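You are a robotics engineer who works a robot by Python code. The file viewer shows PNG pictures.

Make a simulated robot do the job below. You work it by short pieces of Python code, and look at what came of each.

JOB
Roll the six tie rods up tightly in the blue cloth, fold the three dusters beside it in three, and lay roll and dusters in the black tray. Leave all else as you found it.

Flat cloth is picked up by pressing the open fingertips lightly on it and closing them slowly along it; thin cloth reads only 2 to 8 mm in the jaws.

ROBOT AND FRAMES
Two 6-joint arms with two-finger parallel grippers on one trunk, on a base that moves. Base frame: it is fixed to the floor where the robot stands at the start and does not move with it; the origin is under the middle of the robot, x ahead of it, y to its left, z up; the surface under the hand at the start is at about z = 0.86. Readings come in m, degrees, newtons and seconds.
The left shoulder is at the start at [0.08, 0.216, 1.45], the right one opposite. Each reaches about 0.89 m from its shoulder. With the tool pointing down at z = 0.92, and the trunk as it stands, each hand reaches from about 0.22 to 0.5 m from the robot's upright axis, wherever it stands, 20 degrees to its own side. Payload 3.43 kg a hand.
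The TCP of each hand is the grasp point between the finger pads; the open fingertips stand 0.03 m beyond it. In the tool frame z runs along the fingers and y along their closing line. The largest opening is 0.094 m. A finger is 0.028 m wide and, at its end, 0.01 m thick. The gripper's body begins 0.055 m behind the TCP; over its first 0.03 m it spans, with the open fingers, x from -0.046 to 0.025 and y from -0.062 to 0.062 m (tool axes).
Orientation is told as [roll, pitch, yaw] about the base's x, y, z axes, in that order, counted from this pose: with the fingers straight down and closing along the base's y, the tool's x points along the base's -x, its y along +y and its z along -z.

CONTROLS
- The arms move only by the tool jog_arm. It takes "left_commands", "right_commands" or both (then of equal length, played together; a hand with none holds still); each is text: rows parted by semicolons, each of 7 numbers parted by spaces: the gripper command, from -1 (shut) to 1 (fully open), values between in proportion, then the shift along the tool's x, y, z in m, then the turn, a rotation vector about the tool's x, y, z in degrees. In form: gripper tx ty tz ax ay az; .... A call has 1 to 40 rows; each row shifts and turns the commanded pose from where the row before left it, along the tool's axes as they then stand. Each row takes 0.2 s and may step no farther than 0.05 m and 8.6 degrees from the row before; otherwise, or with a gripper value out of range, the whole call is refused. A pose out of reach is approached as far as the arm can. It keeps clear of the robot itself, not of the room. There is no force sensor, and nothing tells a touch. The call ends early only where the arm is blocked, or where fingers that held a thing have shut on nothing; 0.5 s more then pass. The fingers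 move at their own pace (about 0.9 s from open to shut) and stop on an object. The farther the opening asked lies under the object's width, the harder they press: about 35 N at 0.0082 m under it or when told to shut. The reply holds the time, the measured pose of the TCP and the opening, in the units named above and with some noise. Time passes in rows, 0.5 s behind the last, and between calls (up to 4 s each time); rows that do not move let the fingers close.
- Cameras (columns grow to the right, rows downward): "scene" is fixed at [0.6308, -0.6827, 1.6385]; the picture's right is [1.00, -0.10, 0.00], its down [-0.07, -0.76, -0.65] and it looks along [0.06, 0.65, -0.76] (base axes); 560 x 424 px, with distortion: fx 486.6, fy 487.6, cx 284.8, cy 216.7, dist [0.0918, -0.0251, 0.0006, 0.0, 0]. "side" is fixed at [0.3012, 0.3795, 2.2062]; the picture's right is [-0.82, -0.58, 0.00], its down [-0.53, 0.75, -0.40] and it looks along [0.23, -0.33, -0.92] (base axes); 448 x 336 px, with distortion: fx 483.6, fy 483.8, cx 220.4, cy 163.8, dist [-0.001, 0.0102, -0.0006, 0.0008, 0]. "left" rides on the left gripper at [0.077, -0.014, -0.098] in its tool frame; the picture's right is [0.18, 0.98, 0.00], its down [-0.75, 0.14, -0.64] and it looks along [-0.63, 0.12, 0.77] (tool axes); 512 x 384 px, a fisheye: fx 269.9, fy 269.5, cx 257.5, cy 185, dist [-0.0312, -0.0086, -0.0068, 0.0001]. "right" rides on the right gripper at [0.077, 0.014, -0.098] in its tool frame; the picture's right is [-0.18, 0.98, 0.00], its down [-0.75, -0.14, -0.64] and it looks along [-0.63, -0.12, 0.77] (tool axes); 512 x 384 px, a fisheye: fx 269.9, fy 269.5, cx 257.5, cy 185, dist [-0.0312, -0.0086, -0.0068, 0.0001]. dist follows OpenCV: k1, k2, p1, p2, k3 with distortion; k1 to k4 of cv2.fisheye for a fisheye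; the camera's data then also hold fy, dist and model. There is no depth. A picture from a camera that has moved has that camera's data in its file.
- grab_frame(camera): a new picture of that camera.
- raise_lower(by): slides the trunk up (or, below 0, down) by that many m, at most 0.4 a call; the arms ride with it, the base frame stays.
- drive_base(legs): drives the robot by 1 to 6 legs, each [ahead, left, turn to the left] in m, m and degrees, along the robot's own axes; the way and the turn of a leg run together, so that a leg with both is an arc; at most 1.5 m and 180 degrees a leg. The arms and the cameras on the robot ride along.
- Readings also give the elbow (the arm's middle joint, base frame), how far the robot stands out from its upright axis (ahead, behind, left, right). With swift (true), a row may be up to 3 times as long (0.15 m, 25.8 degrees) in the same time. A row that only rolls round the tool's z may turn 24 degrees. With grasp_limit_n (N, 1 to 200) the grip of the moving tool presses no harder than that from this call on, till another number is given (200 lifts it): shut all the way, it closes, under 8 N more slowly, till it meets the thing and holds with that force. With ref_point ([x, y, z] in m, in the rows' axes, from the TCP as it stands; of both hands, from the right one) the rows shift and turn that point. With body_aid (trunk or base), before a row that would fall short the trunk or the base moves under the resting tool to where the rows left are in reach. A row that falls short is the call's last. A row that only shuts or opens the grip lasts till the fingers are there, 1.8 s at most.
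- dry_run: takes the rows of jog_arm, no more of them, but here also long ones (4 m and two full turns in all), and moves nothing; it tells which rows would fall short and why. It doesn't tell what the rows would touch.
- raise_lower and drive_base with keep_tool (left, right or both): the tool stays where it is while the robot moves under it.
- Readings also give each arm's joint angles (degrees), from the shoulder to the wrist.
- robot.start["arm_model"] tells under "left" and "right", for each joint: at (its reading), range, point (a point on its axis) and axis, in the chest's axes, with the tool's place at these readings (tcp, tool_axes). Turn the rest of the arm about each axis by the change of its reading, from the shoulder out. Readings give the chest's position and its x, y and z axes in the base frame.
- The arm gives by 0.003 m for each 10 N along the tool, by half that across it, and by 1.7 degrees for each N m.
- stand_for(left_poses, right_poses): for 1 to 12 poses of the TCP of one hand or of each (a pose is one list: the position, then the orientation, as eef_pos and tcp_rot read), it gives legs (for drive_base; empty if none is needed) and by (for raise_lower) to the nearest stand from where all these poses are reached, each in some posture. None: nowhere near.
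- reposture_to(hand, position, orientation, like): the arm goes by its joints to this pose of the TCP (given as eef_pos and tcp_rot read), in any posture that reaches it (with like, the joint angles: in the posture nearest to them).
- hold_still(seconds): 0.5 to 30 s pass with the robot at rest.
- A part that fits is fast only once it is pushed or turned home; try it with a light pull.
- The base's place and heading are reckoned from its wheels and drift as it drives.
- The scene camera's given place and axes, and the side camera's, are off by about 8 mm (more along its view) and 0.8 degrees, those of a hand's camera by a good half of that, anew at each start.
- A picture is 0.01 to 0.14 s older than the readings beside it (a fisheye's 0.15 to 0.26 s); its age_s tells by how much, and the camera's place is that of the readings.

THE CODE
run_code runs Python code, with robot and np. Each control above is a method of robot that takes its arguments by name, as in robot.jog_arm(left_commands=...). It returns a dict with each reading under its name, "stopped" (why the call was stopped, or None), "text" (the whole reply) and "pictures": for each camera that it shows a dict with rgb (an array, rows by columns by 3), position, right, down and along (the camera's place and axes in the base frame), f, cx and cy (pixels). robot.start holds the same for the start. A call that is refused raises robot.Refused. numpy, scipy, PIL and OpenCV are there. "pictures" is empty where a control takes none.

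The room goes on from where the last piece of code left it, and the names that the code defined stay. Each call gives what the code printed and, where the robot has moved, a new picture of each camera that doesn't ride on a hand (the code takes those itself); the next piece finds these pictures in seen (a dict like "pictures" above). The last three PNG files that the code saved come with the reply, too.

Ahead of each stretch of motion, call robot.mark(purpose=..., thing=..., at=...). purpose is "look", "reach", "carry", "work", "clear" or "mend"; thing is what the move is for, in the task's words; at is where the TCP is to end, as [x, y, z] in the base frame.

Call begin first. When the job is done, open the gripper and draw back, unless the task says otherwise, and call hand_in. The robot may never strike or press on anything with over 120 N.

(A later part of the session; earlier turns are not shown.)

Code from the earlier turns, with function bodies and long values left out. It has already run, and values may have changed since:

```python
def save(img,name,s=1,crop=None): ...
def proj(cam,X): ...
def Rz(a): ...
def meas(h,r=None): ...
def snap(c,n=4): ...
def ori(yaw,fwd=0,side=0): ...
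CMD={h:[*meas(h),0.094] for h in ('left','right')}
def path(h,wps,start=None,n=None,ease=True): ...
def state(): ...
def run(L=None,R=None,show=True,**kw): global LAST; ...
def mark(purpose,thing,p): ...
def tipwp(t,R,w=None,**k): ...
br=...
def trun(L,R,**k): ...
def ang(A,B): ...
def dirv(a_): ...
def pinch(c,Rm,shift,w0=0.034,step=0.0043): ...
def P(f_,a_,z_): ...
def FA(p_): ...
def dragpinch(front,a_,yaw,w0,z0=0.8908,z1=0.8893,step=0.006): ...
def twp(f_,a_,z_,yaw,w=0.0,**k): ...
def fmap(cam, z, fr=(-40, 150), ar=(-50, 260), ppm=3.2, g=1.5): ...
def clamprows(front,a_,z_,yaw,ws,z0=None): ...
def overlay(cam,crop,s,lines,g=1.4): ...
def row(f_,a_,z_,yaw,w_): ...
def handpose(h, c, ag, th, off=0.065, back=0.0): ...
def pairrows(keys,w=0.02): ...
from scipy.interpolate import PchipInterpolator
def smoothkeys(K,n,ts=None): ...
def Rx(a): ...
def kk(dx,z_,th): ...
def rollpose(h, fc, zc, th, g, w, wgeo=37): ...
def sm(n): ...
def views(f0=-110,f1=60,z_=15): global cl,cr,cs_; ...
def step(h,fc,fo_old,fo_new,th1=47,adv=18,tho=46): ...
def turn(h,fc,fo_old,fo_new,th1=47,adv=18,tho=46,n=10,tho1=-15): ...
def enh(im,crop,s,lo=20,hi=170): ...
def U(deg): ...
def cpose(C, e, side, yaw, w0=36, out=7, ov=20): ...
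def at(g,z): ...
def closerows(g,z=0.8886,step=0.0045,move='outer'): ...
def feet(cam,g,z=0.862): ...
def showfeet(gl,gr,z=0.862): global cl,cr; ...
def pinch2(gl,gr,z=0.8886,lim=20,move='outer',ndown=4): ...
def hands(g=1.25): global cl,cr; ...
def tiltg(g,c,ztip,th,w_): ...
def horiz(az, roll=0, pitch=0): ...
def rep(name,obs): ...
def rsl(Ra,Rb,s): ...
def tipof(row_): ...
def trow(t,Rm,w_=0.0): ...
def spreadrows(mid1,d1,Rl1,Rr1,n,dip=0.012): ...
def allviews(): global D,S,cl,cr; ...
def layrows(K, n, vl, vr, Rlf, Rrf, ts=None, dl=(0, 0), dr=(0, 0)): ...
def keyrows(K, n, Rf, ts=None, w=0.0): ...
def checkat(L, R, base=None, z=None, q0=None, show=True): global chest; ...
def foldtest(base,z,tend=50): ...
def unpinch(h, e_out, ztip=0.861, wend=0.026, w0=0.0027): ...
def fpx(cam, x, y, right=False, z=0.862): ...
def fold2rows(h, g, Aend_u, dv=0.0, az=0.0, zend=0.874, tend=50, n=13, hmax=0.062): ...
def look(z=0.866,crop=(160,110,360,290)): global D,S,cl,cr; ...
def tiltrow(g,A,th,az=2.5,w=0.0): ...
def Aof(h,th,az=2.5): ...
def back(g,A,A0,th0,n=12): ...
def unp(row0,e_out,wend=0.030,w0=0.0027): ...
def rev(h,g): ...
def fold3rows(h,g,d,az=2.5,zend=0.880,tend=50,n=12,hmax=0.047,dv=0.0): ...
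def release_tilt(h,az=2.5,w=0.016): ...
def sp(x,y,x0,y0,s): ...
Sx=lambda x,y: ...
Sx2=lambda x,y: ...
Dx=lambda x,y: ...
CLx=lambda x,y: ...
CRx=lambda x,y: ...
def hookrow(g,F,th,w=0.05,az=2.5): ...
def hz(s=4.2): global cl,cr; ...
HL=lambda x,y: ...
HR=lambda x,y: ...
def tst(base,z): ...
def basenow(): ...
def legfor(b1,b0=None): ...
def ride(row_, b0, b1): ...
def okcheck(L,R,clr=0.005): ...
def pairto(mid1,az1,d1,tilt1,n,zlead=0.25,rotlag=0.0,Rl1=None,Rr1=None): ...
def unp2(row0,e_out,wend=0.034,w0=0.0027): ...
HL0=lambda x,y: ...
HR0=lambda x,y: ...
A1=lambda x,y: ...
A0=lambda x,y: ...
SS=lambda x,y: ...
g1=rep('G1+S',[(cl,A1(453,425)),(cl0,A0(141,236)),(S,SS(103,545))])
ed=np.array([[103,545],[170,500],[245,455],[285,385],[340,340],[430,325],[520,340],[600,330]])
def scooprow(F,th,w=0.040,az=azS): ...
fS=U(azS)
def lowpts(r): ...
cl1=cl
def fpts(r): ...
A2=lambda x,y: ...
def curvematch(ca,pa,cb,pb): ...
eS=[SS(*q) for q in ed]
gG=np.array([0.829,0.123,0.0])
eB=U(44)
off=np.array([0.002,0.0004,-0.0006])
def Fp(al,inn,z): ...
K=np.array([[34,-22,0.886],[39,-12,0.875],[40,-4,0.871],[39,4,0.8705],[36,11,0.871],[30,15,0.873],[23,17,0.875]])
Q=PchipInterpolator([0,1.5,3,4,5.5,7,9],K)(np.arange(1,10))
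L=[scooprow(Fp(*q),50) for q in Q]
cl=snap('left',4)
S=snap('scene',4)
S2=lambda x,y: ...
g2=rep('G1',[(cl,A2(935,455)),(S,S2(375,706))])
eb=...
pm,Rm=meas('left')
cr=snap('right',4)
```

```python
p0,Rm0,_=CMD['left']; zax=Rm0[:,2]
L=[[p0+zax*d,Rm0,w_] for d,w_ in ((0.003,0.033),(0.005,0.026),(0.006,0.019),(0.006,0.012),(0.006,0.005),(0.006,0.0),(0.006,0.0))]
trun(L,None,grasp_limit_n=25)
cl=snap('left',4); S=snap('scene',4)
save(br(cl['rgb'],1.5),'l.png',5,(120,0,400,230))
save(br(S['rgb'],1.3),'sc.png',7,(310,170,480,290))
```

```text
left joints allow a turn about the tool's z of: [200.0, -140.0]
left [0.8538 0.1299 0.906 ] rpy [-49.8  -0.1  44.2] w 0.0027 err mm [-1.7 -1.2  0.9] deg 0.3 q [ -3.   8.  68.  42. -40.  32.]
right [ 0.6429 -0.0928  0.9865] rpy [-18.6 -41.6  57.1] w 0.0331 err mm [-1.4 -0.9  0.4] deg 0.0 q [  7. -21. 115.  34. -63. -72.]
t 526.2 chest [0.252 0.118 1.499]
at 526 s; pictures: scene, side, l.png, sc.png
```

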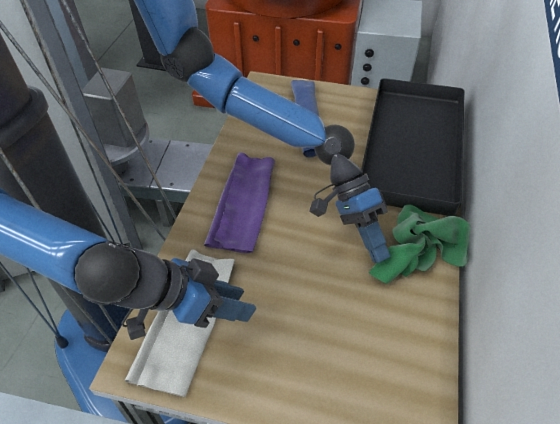

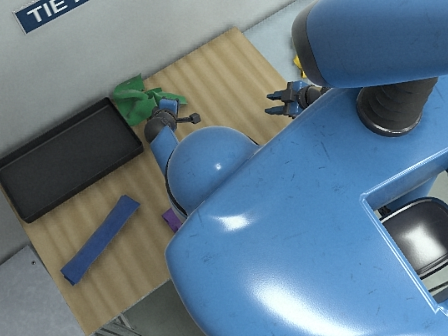

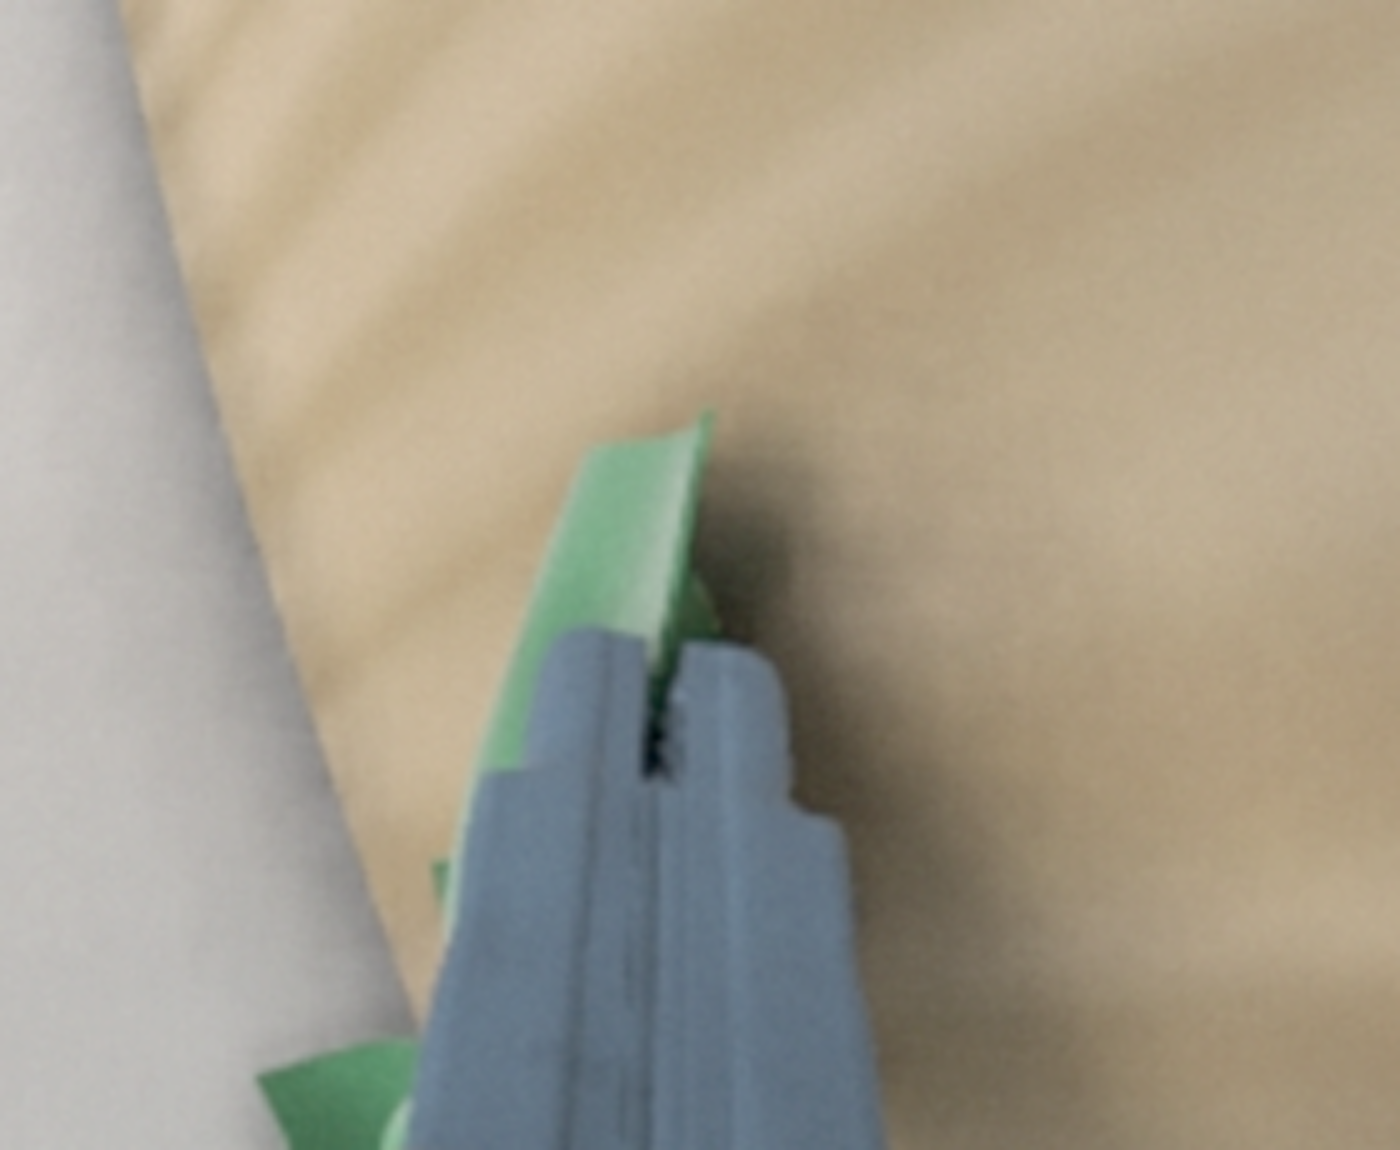

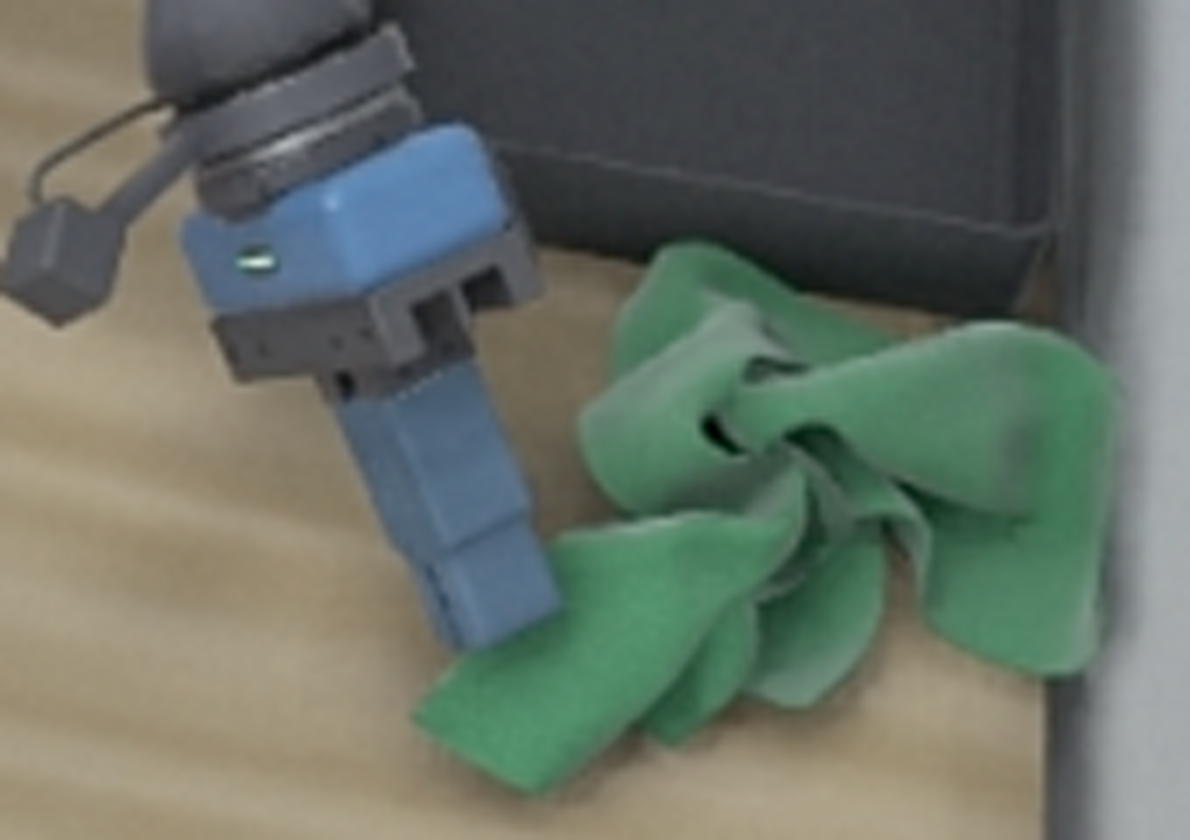

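```python
Rl1=Rz(-20)@ori(-90,56); Rr1=Rz(32)@ori(0,80)
t0=tipof(CMD['left']); n=21; L=[]
K=PchipInterpolator([0,0.3,0.65,1],np.array([t0,[0.868,0.112,1.0],[0.845,0.105,1.15],[0.82,0.10,1.262]]))
def Rmix(s):
    az=-46+26*s; return Rz(az)@ori(90-180*s,50+6*s)
for s in sm(n): L.append(trow(K(s),Rmix(s),0.0))
print(ang(Rmix(0),CMD['left'][1]),ang(Rmix(1),Rl1),max(ang(a[1],b[1]) for a,b in zip(L,L[1:])))
R=path('right',[tipwp([0.685,-0.035,1.03],Rr1,0.028,a=8.2)],n=14)
okcheck(L,R)
```

```text
9.028028626460713e-15 0.0 9.468656177140677
left n 21 margins [ 86.  68.  12. 124.  25.  87.] bad [] maxstep 7 q end [-21.  11. 135.  -7. -90. -85.]
right n 21 margins [98. 42. 33. 80. 52. 80.] bad [] maxstep 5 q end [  7. -24. 106.  84. -46. -92.]
arm clearance 0.187 at row 2
at 526 s; pictures: none, as the robot has not moved
```

```python
L=[trow(K(s),Rmix(s),0.0) for s in sm(24)]
print(max(ang(a[1],b[1]) for a,b in zip(L,L[1:])))
okcheck(L,R)
mark('work','green duster',L[-1][0])
trun(L,R)
allviews()
```

```text
8.281605068631634
left n 24 margins [ 86.  68.  12. 123.  25.  87.] bad [] maxstep 6 q end [-21.  11. 135.  -7. -90. -85.]
right n 24 margins [98. 42. 33. 80. 52. 80.] bad [] maxstep 5 q end [  7. -24. 106.  84. -46. -92.]
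arm clearance 0.185 at row 3
left joints allow a turn about the tool's z of: [80.0, -250.0]
right joints allow a turn about the tool's z of: [260.0, -80.0]
left [0.7946 0.1074 1.2797] rpy [  56.2    0.  -109.8] w 0.0023 err mm [-2.  -1.1  0.9] deg 0.3 q [-21.  11. 135.  -8. -90. -85.]
right [ 0.6591 -0.0503  1.0359] rpy [ -0.3 -80.1  32.5] w 0.03 err mm [-0.9  0.3  0.7] deg 0.2 q [  7. -24. 106.  84. -47. -92.]
t 532.0 chest [0.252 0.117 1.499]
at 535 s; pictures: scene, side, hands.png, sc.png, d.png
```

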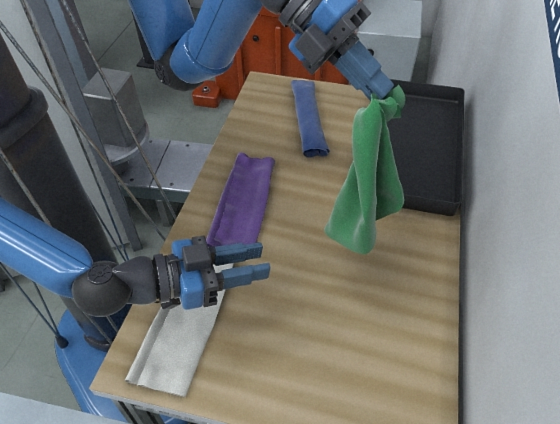

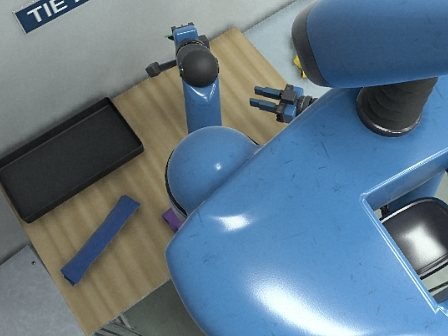

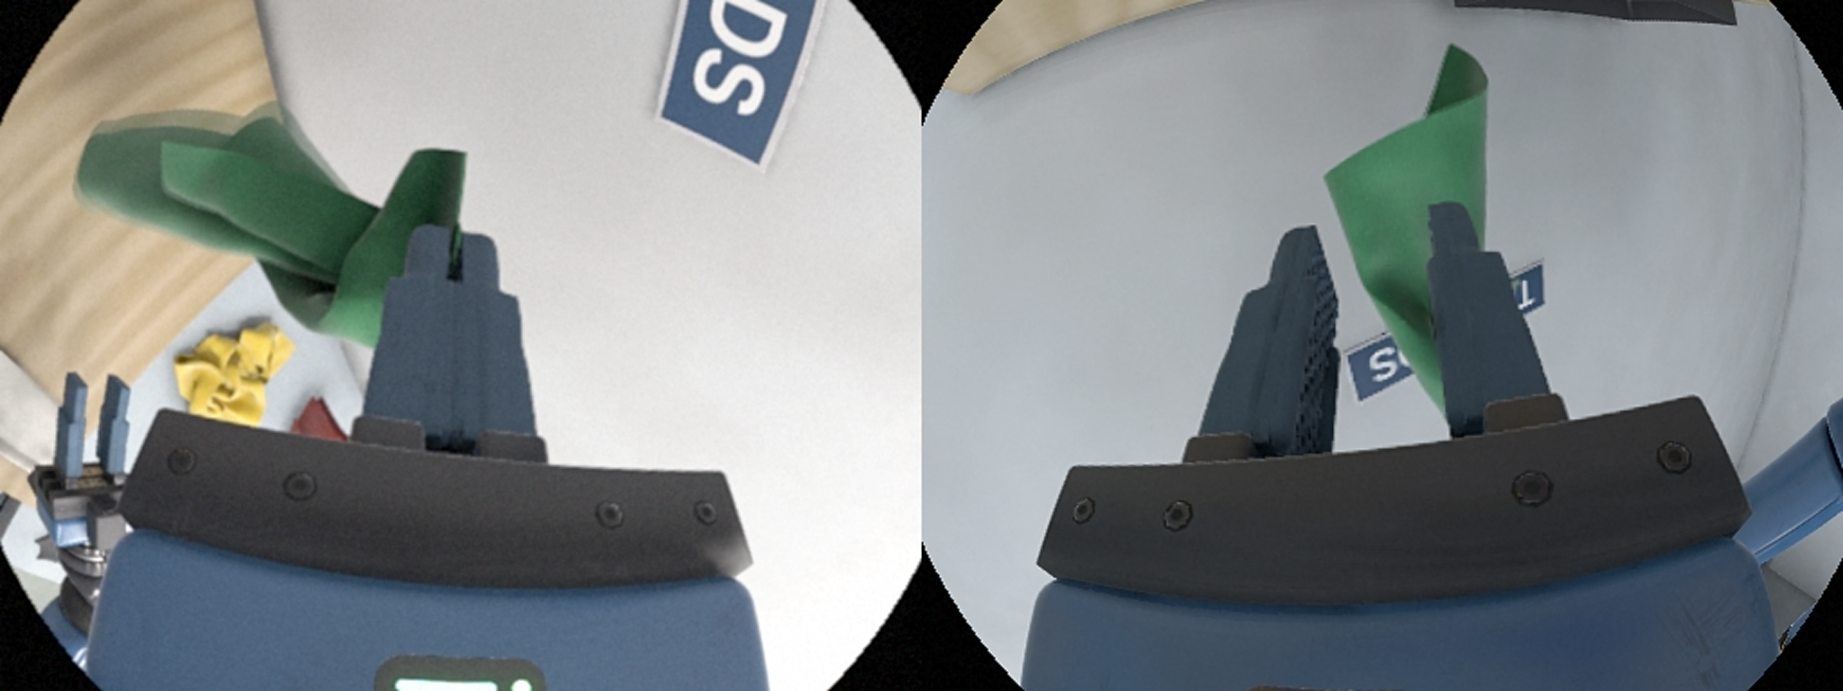

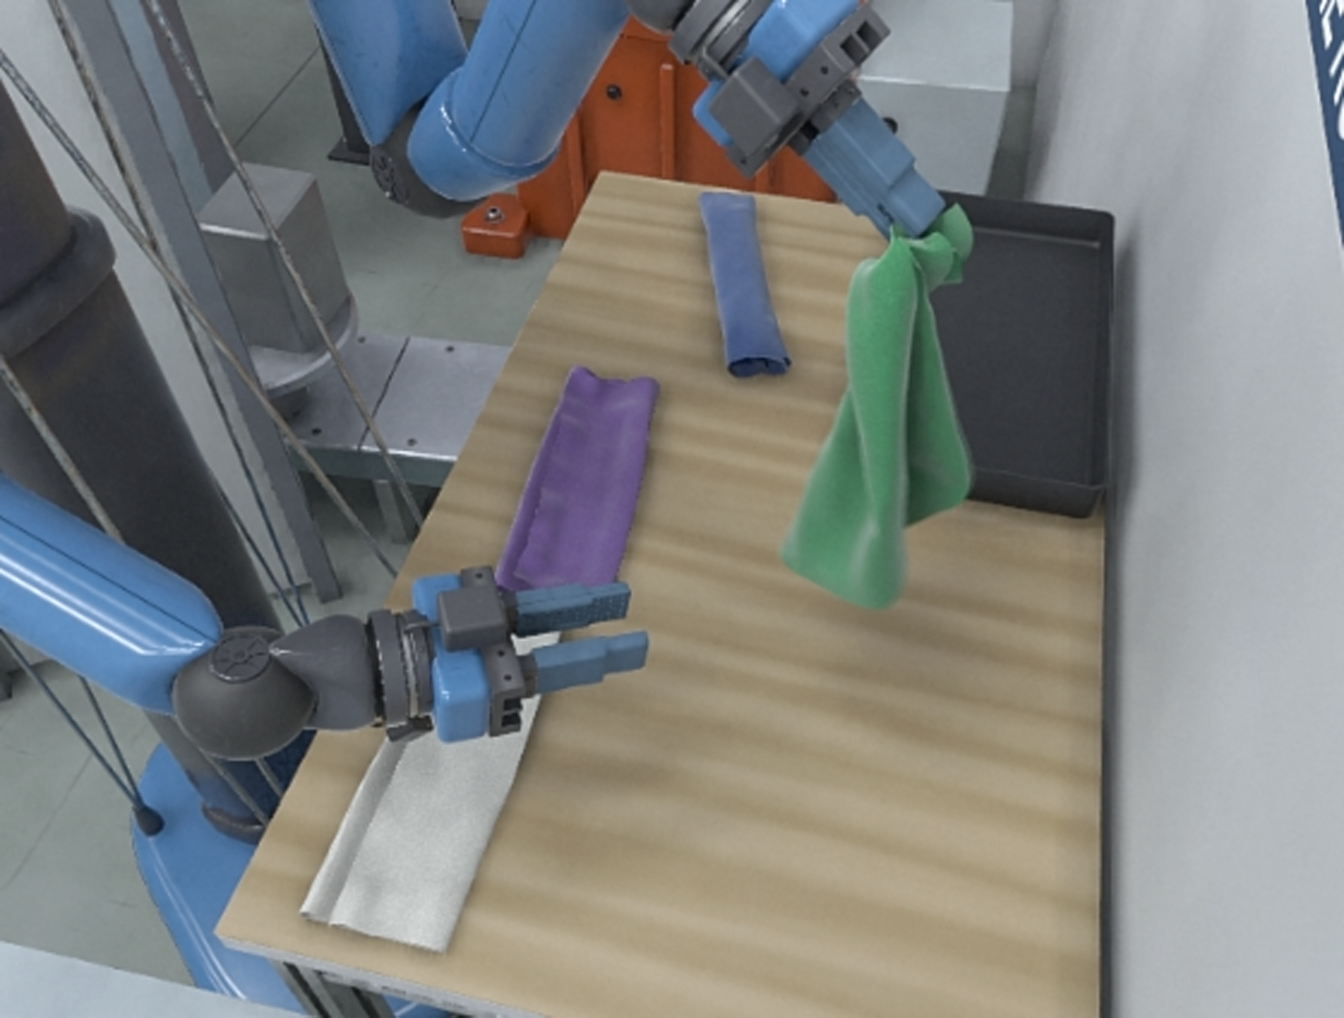

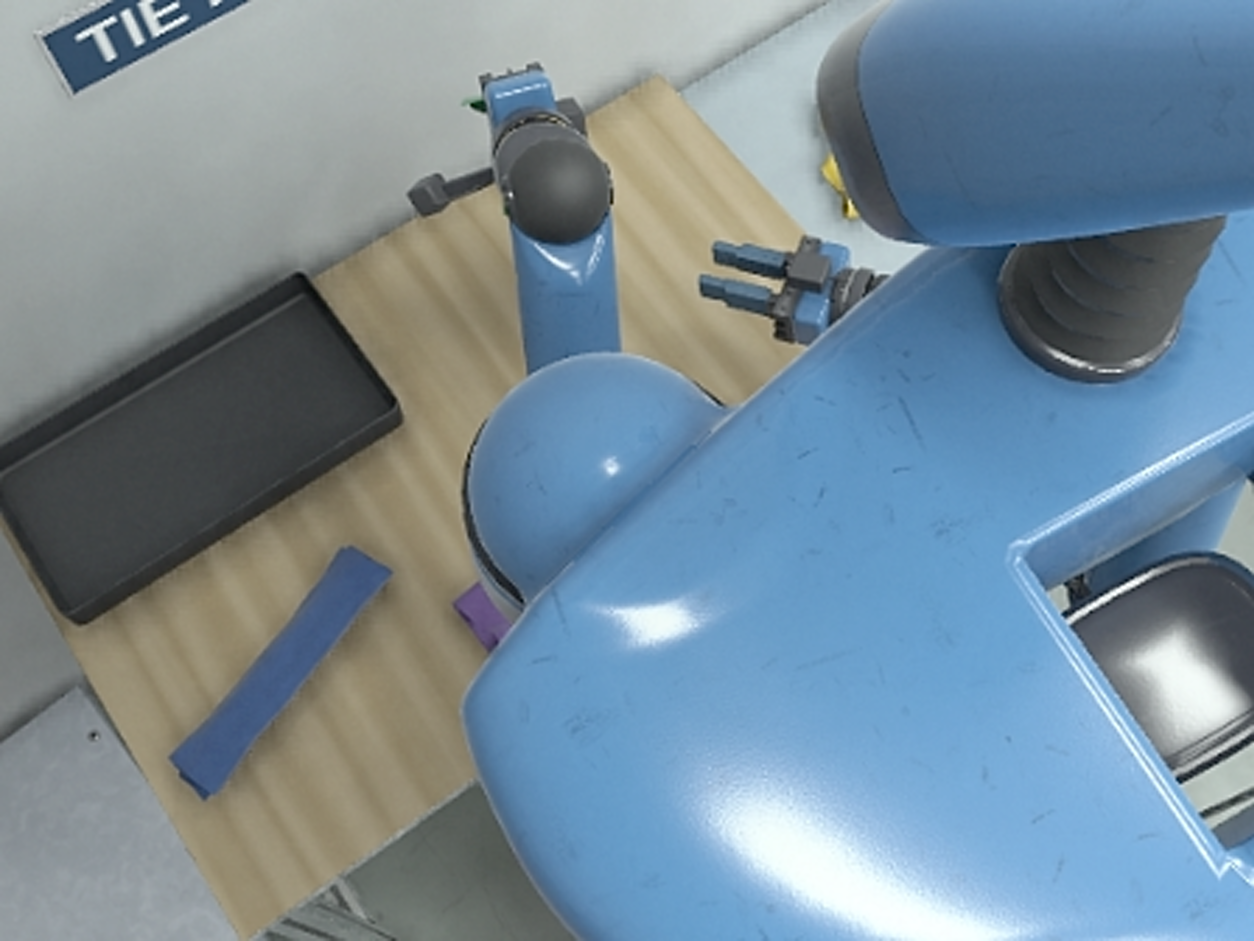

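```python
cl=snap('left',3); cr=snap('right',3); S=snap('scene',5)
save(enh(cl['rgb'],(20,30,290,230),6,10,170),'l.png')
save(enh(cr['rgb'],(190,10,360,250),5,20,190),'r.png')
save(enh(S['rgb'],(305,70,425,265),6.5,30,200),'sc.png')
```

```text
at 535 s; pictures: l.png, r.png, sc.png
```

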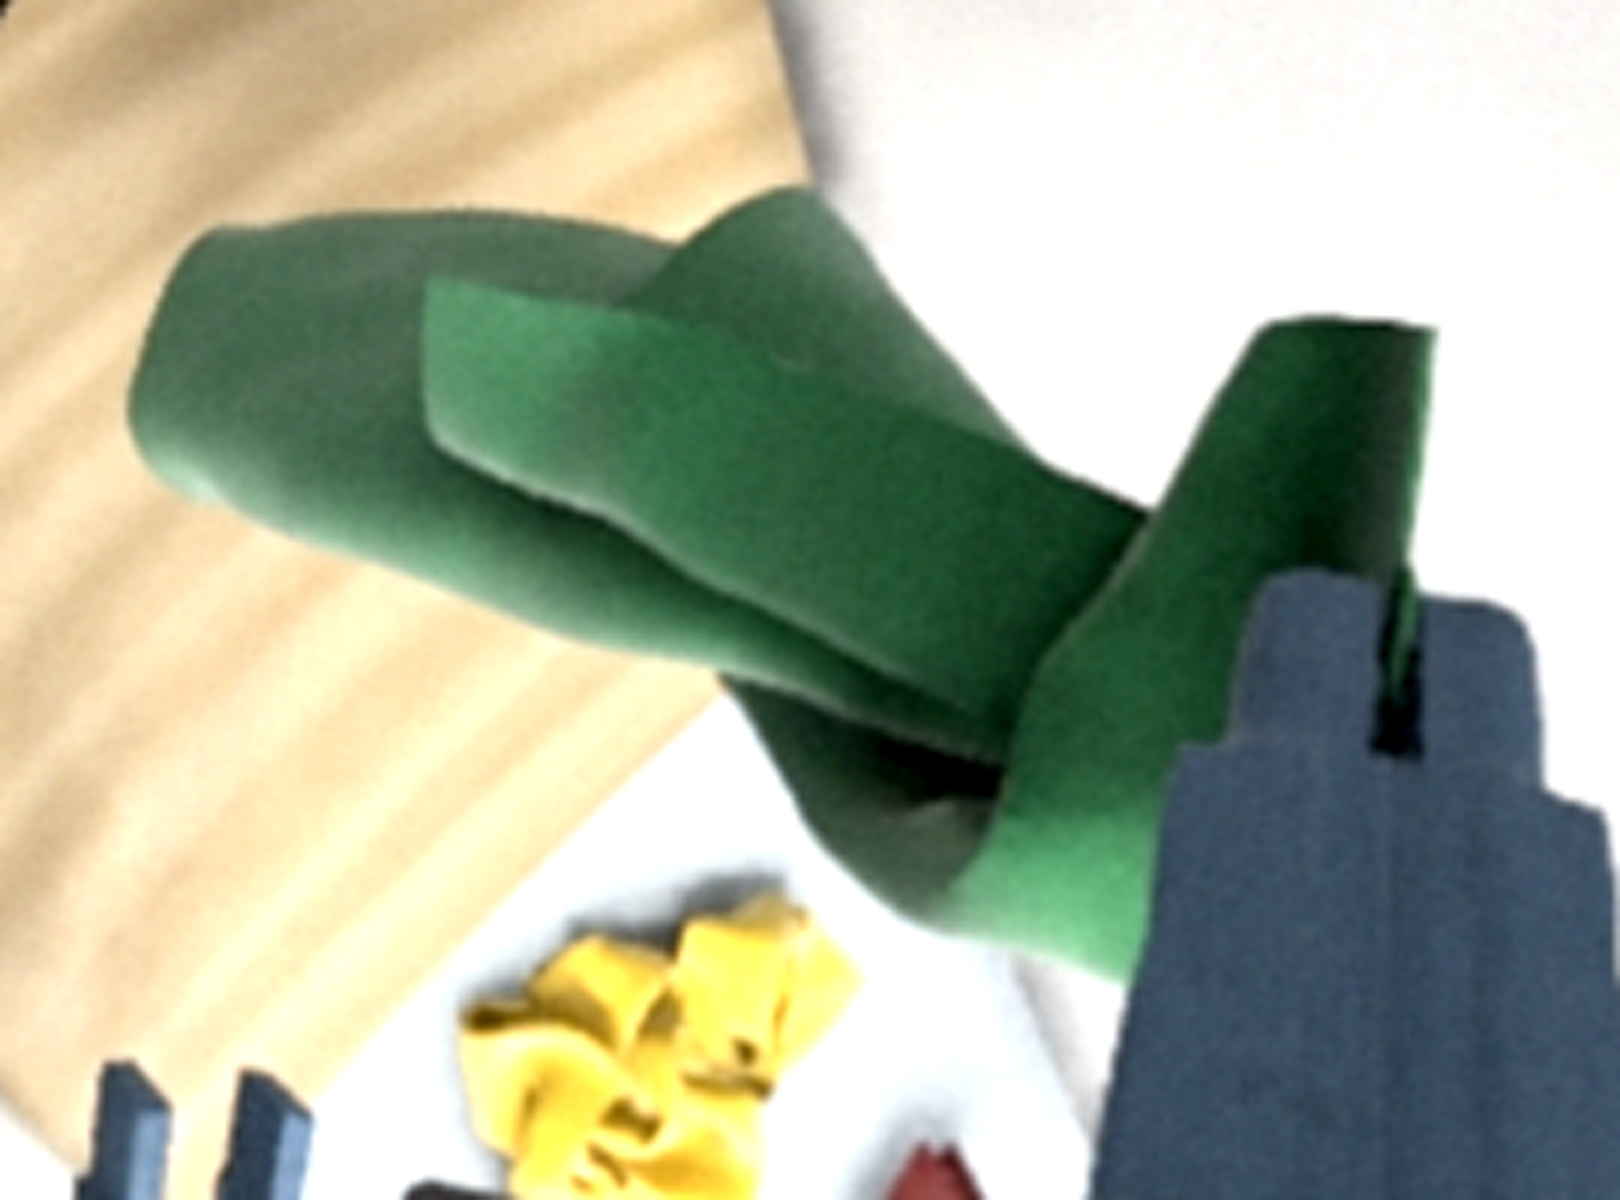

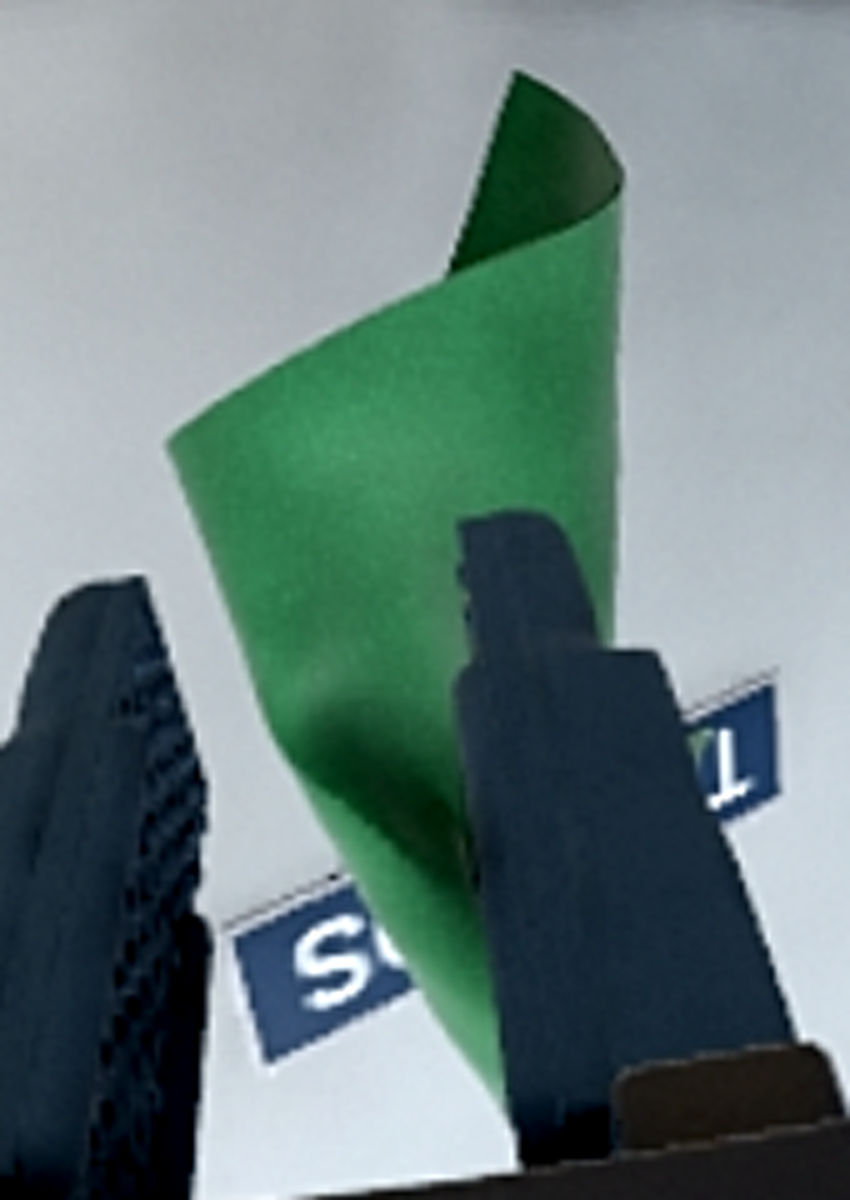

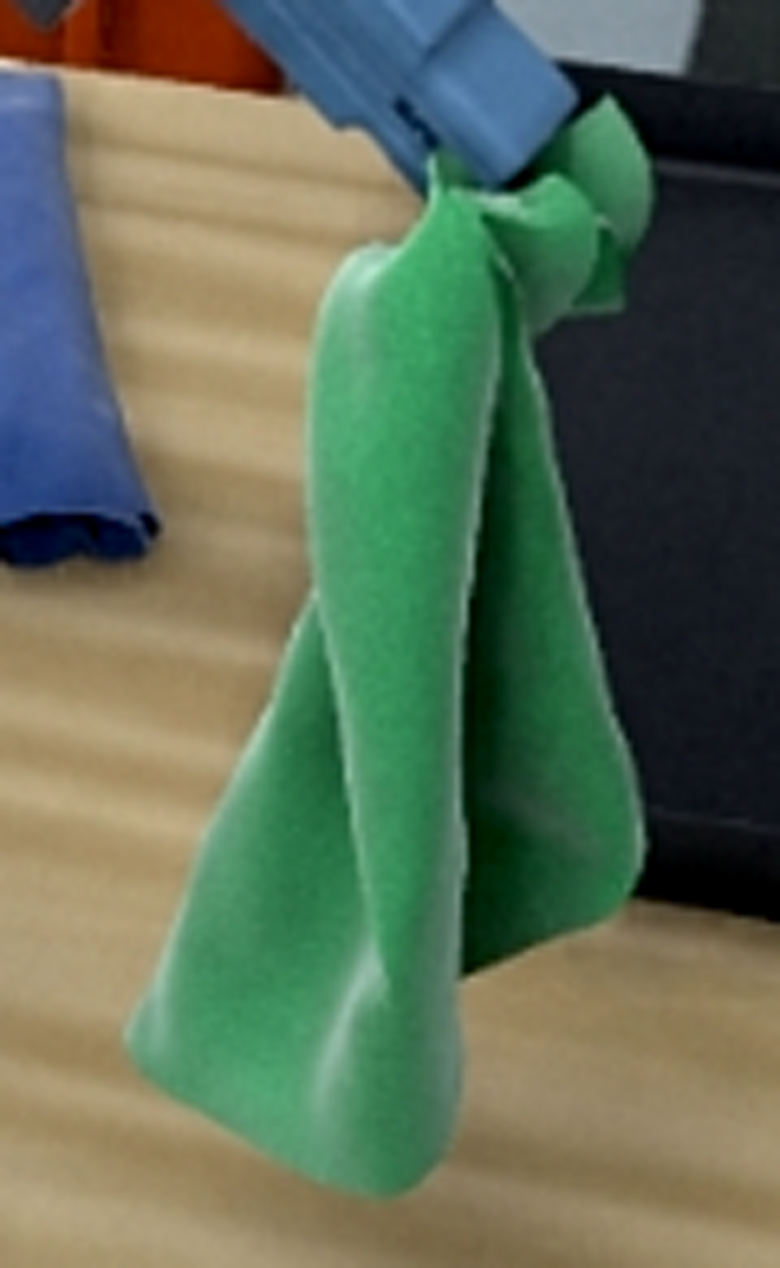

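```python
import inspect
names=['save','enh','snap','proj','onz','tri','rep','curvematch','sp','topv','overlay','hands','allviews','look','ori','horiz','U','wp','tipwp','path','hold','pad','check','okcheck','checkat','run','trun','trunk','drive','basenow','legfor','ride','state','meas','tip','tipof','trow','rsl','sm','mark','spreadrows','pairto','layrows','keyrows','cpose','at','closerows','pinch2','unp2','fold3rows','release_tilt','hookrow','handpose','pairrows','rollpose','smoothkeys','FA','sync','fpx','feet','showfeet']
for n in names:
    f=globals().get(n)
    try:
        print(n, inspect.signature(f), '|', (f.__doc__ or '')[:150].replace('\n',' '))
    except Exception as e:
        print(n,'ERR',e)
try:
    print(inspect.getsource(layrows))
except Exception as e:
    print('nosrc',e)
state()
```

```text
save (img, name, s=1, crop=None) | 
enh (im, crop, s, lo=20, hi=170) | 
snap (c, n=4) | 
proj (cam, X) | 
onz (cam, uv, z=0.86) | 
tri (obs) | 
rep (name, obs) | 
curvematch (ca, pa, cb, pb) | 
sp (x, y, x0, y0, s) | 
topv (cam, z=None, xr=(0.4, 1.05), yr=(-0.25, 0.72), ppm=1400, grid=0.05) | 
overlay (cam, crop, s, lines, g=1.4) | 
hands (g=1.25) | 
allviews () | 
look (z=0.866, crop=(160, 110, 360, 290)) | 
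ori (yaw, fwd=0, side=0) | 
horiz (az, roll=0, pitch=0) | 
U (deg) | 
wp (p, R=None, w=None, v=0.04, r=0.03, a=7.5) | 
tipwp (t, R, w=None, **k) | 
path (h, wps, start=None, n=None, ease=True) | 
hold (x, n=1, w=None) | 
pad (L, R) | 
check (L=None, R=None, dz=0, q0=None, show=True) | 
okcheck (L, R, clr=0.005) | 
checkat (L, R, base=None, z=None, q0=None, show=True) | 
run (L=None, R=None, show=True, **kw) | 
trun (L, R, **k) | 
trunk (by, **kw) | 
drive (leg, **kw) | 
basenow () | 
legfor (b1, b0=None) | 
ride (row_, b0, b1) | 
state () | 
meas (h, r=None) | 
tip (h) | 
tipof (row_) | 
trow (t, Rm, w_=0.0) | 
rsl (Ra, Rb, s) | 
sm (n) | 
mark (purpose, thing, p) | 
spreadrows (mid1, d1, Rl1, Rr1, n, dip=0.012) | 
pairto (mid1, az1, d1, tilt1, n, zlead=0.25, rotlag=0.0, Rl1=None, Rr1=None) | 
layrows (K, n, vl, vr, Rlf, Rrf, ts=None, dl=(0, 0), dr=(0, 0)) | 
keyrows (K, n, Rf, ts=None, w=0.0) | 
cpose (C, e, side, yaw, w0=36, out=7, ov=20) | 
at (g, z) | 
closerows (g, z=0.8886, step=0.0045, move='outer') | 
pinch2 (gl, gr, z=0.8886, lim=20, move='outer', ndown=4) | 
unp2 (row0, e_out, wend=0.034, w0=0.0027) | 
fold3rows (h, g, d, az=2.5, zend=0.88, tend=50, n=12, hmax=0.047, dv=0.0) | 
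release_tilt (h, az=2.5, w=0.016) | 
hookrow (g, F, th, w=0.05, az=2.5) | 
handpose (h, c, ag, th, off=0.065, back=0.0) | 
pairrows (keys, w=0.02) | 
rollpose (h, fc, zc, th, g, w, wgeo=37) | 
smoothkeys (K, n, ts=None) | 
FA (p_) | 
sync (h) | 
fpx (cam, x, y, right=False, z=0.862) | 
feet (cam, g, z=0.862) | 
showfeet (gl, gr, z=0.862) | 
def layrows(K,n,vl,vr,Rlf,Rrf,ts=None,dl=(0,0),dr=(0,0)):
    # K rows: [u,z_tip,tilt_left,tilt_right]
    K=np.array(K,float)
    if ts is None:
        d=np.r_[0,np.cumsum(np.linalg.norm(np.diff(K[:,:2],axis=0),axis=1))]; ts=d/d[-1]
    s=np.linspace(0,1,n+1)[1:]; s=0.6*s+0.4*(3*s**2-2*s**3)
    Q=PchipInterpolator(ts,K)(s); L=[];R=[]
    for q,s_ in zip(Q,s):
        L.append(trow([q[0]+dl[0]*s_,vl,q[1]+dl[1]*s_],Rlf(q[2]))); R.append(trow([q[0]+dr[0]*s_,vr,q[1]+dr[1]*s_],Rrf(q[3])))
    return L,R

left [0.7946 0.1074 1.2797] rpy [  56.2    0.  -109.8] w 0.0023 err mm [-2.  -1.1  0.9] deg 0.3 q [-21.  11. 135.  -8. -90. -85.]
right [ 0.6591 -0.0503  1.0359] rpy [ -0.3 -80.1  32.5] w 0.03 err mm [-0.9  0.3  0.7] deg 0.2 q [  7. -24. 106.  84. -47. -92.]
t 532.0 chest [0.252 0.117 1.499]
at 535 s; pictures: none, as the robot has not moved
```

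```python
S=snap('scene'); D=snap('side'); cl=snap('left'); cr=snap('right')
save(br(S['rgb'],1.3),'sc.png',2.2)
save(br(D['rgb'],1.3),'side.png',2.6)
save(np.hstack([br(cl['rgb'],1.3),br(cr['rgb'],1.3)]),'hands.png',1.8)
```

```text
at 535 s; pictures: sc.png, side.png, hands.png
```

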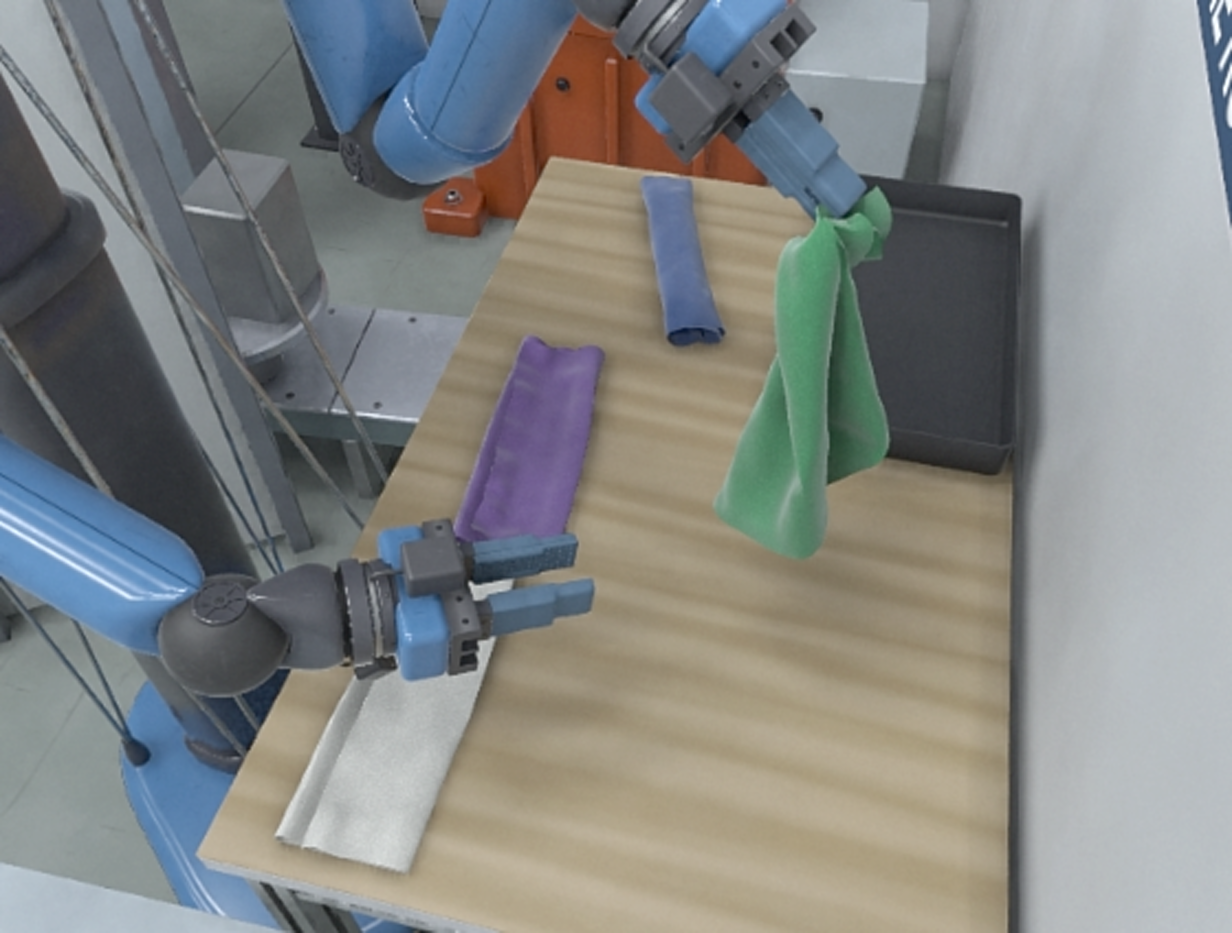

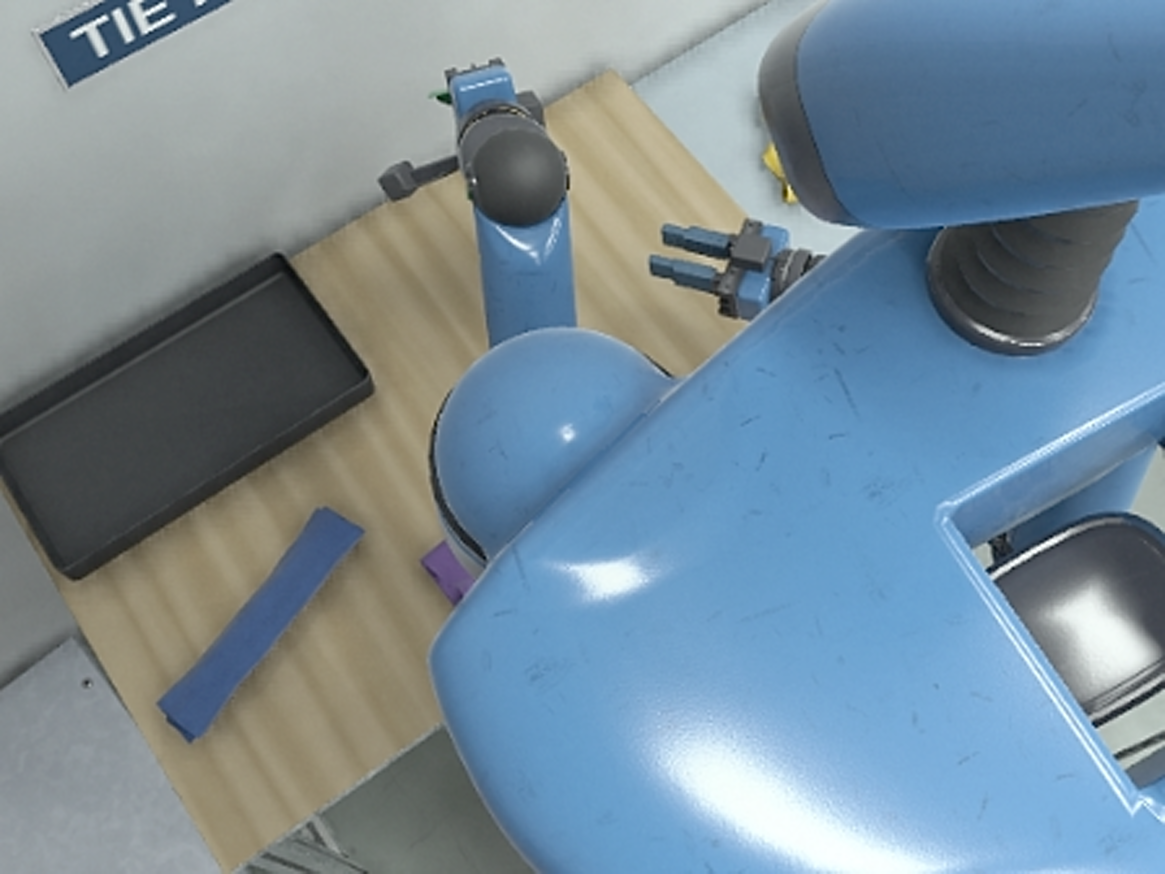

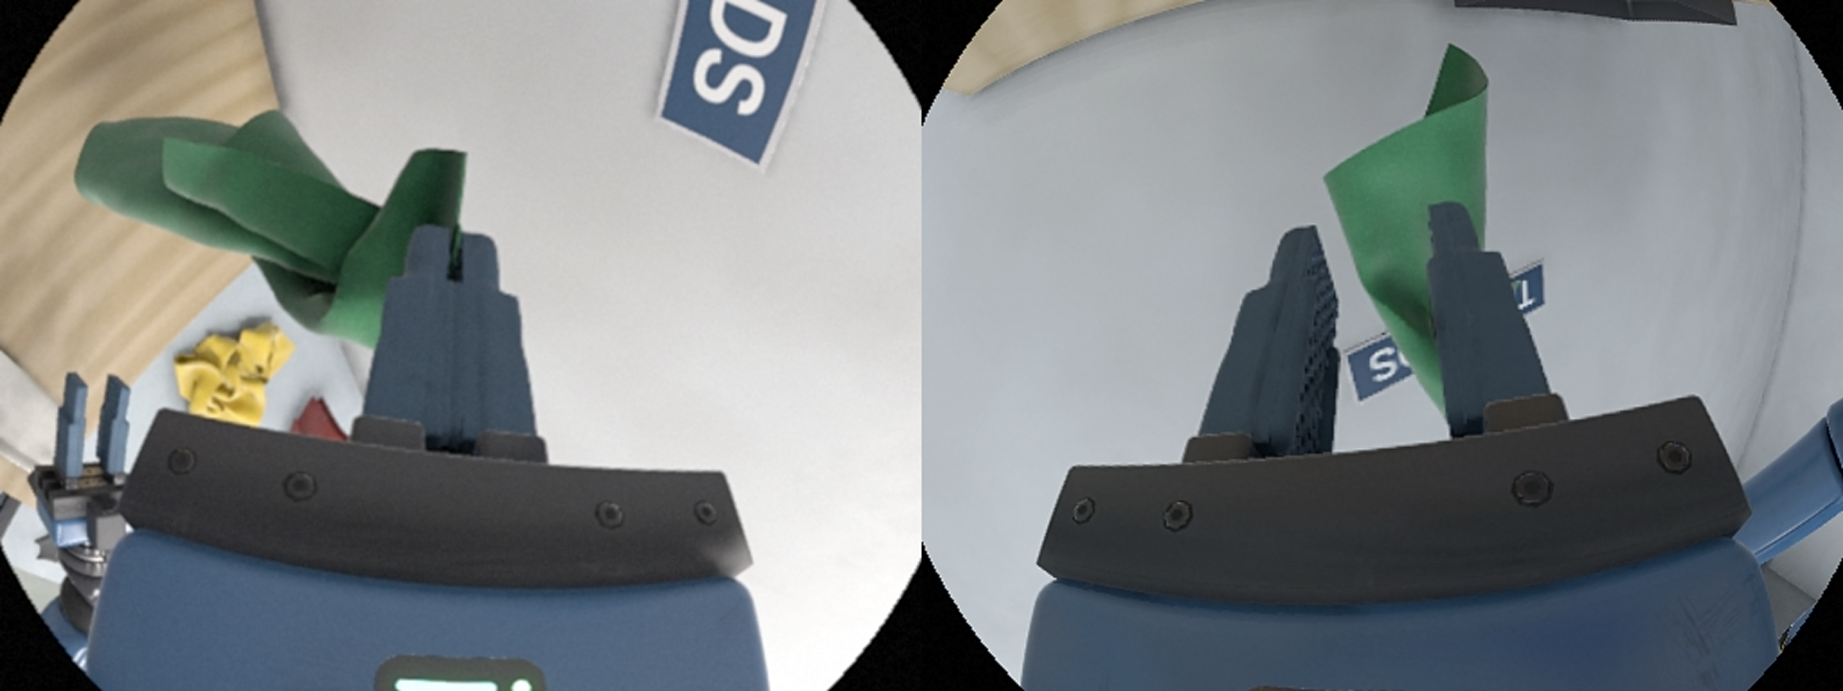

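```python
S=snap('scene',8); cl=snap('left',6); cr=snap('right',6)
save(enh(S['rgb'],(310,70,420,265),6,30,200),'a.png')
save(enh(cl['rgb'],(20,30,280,210),6,5,150),'b.png')
save(enh(cr['rgb'],(190,0,360,250),5,10,170)[::-1,::-1].copy(),'c.png')
```

```text
at 535 s; pictures: a.png, b.png, c.png
```

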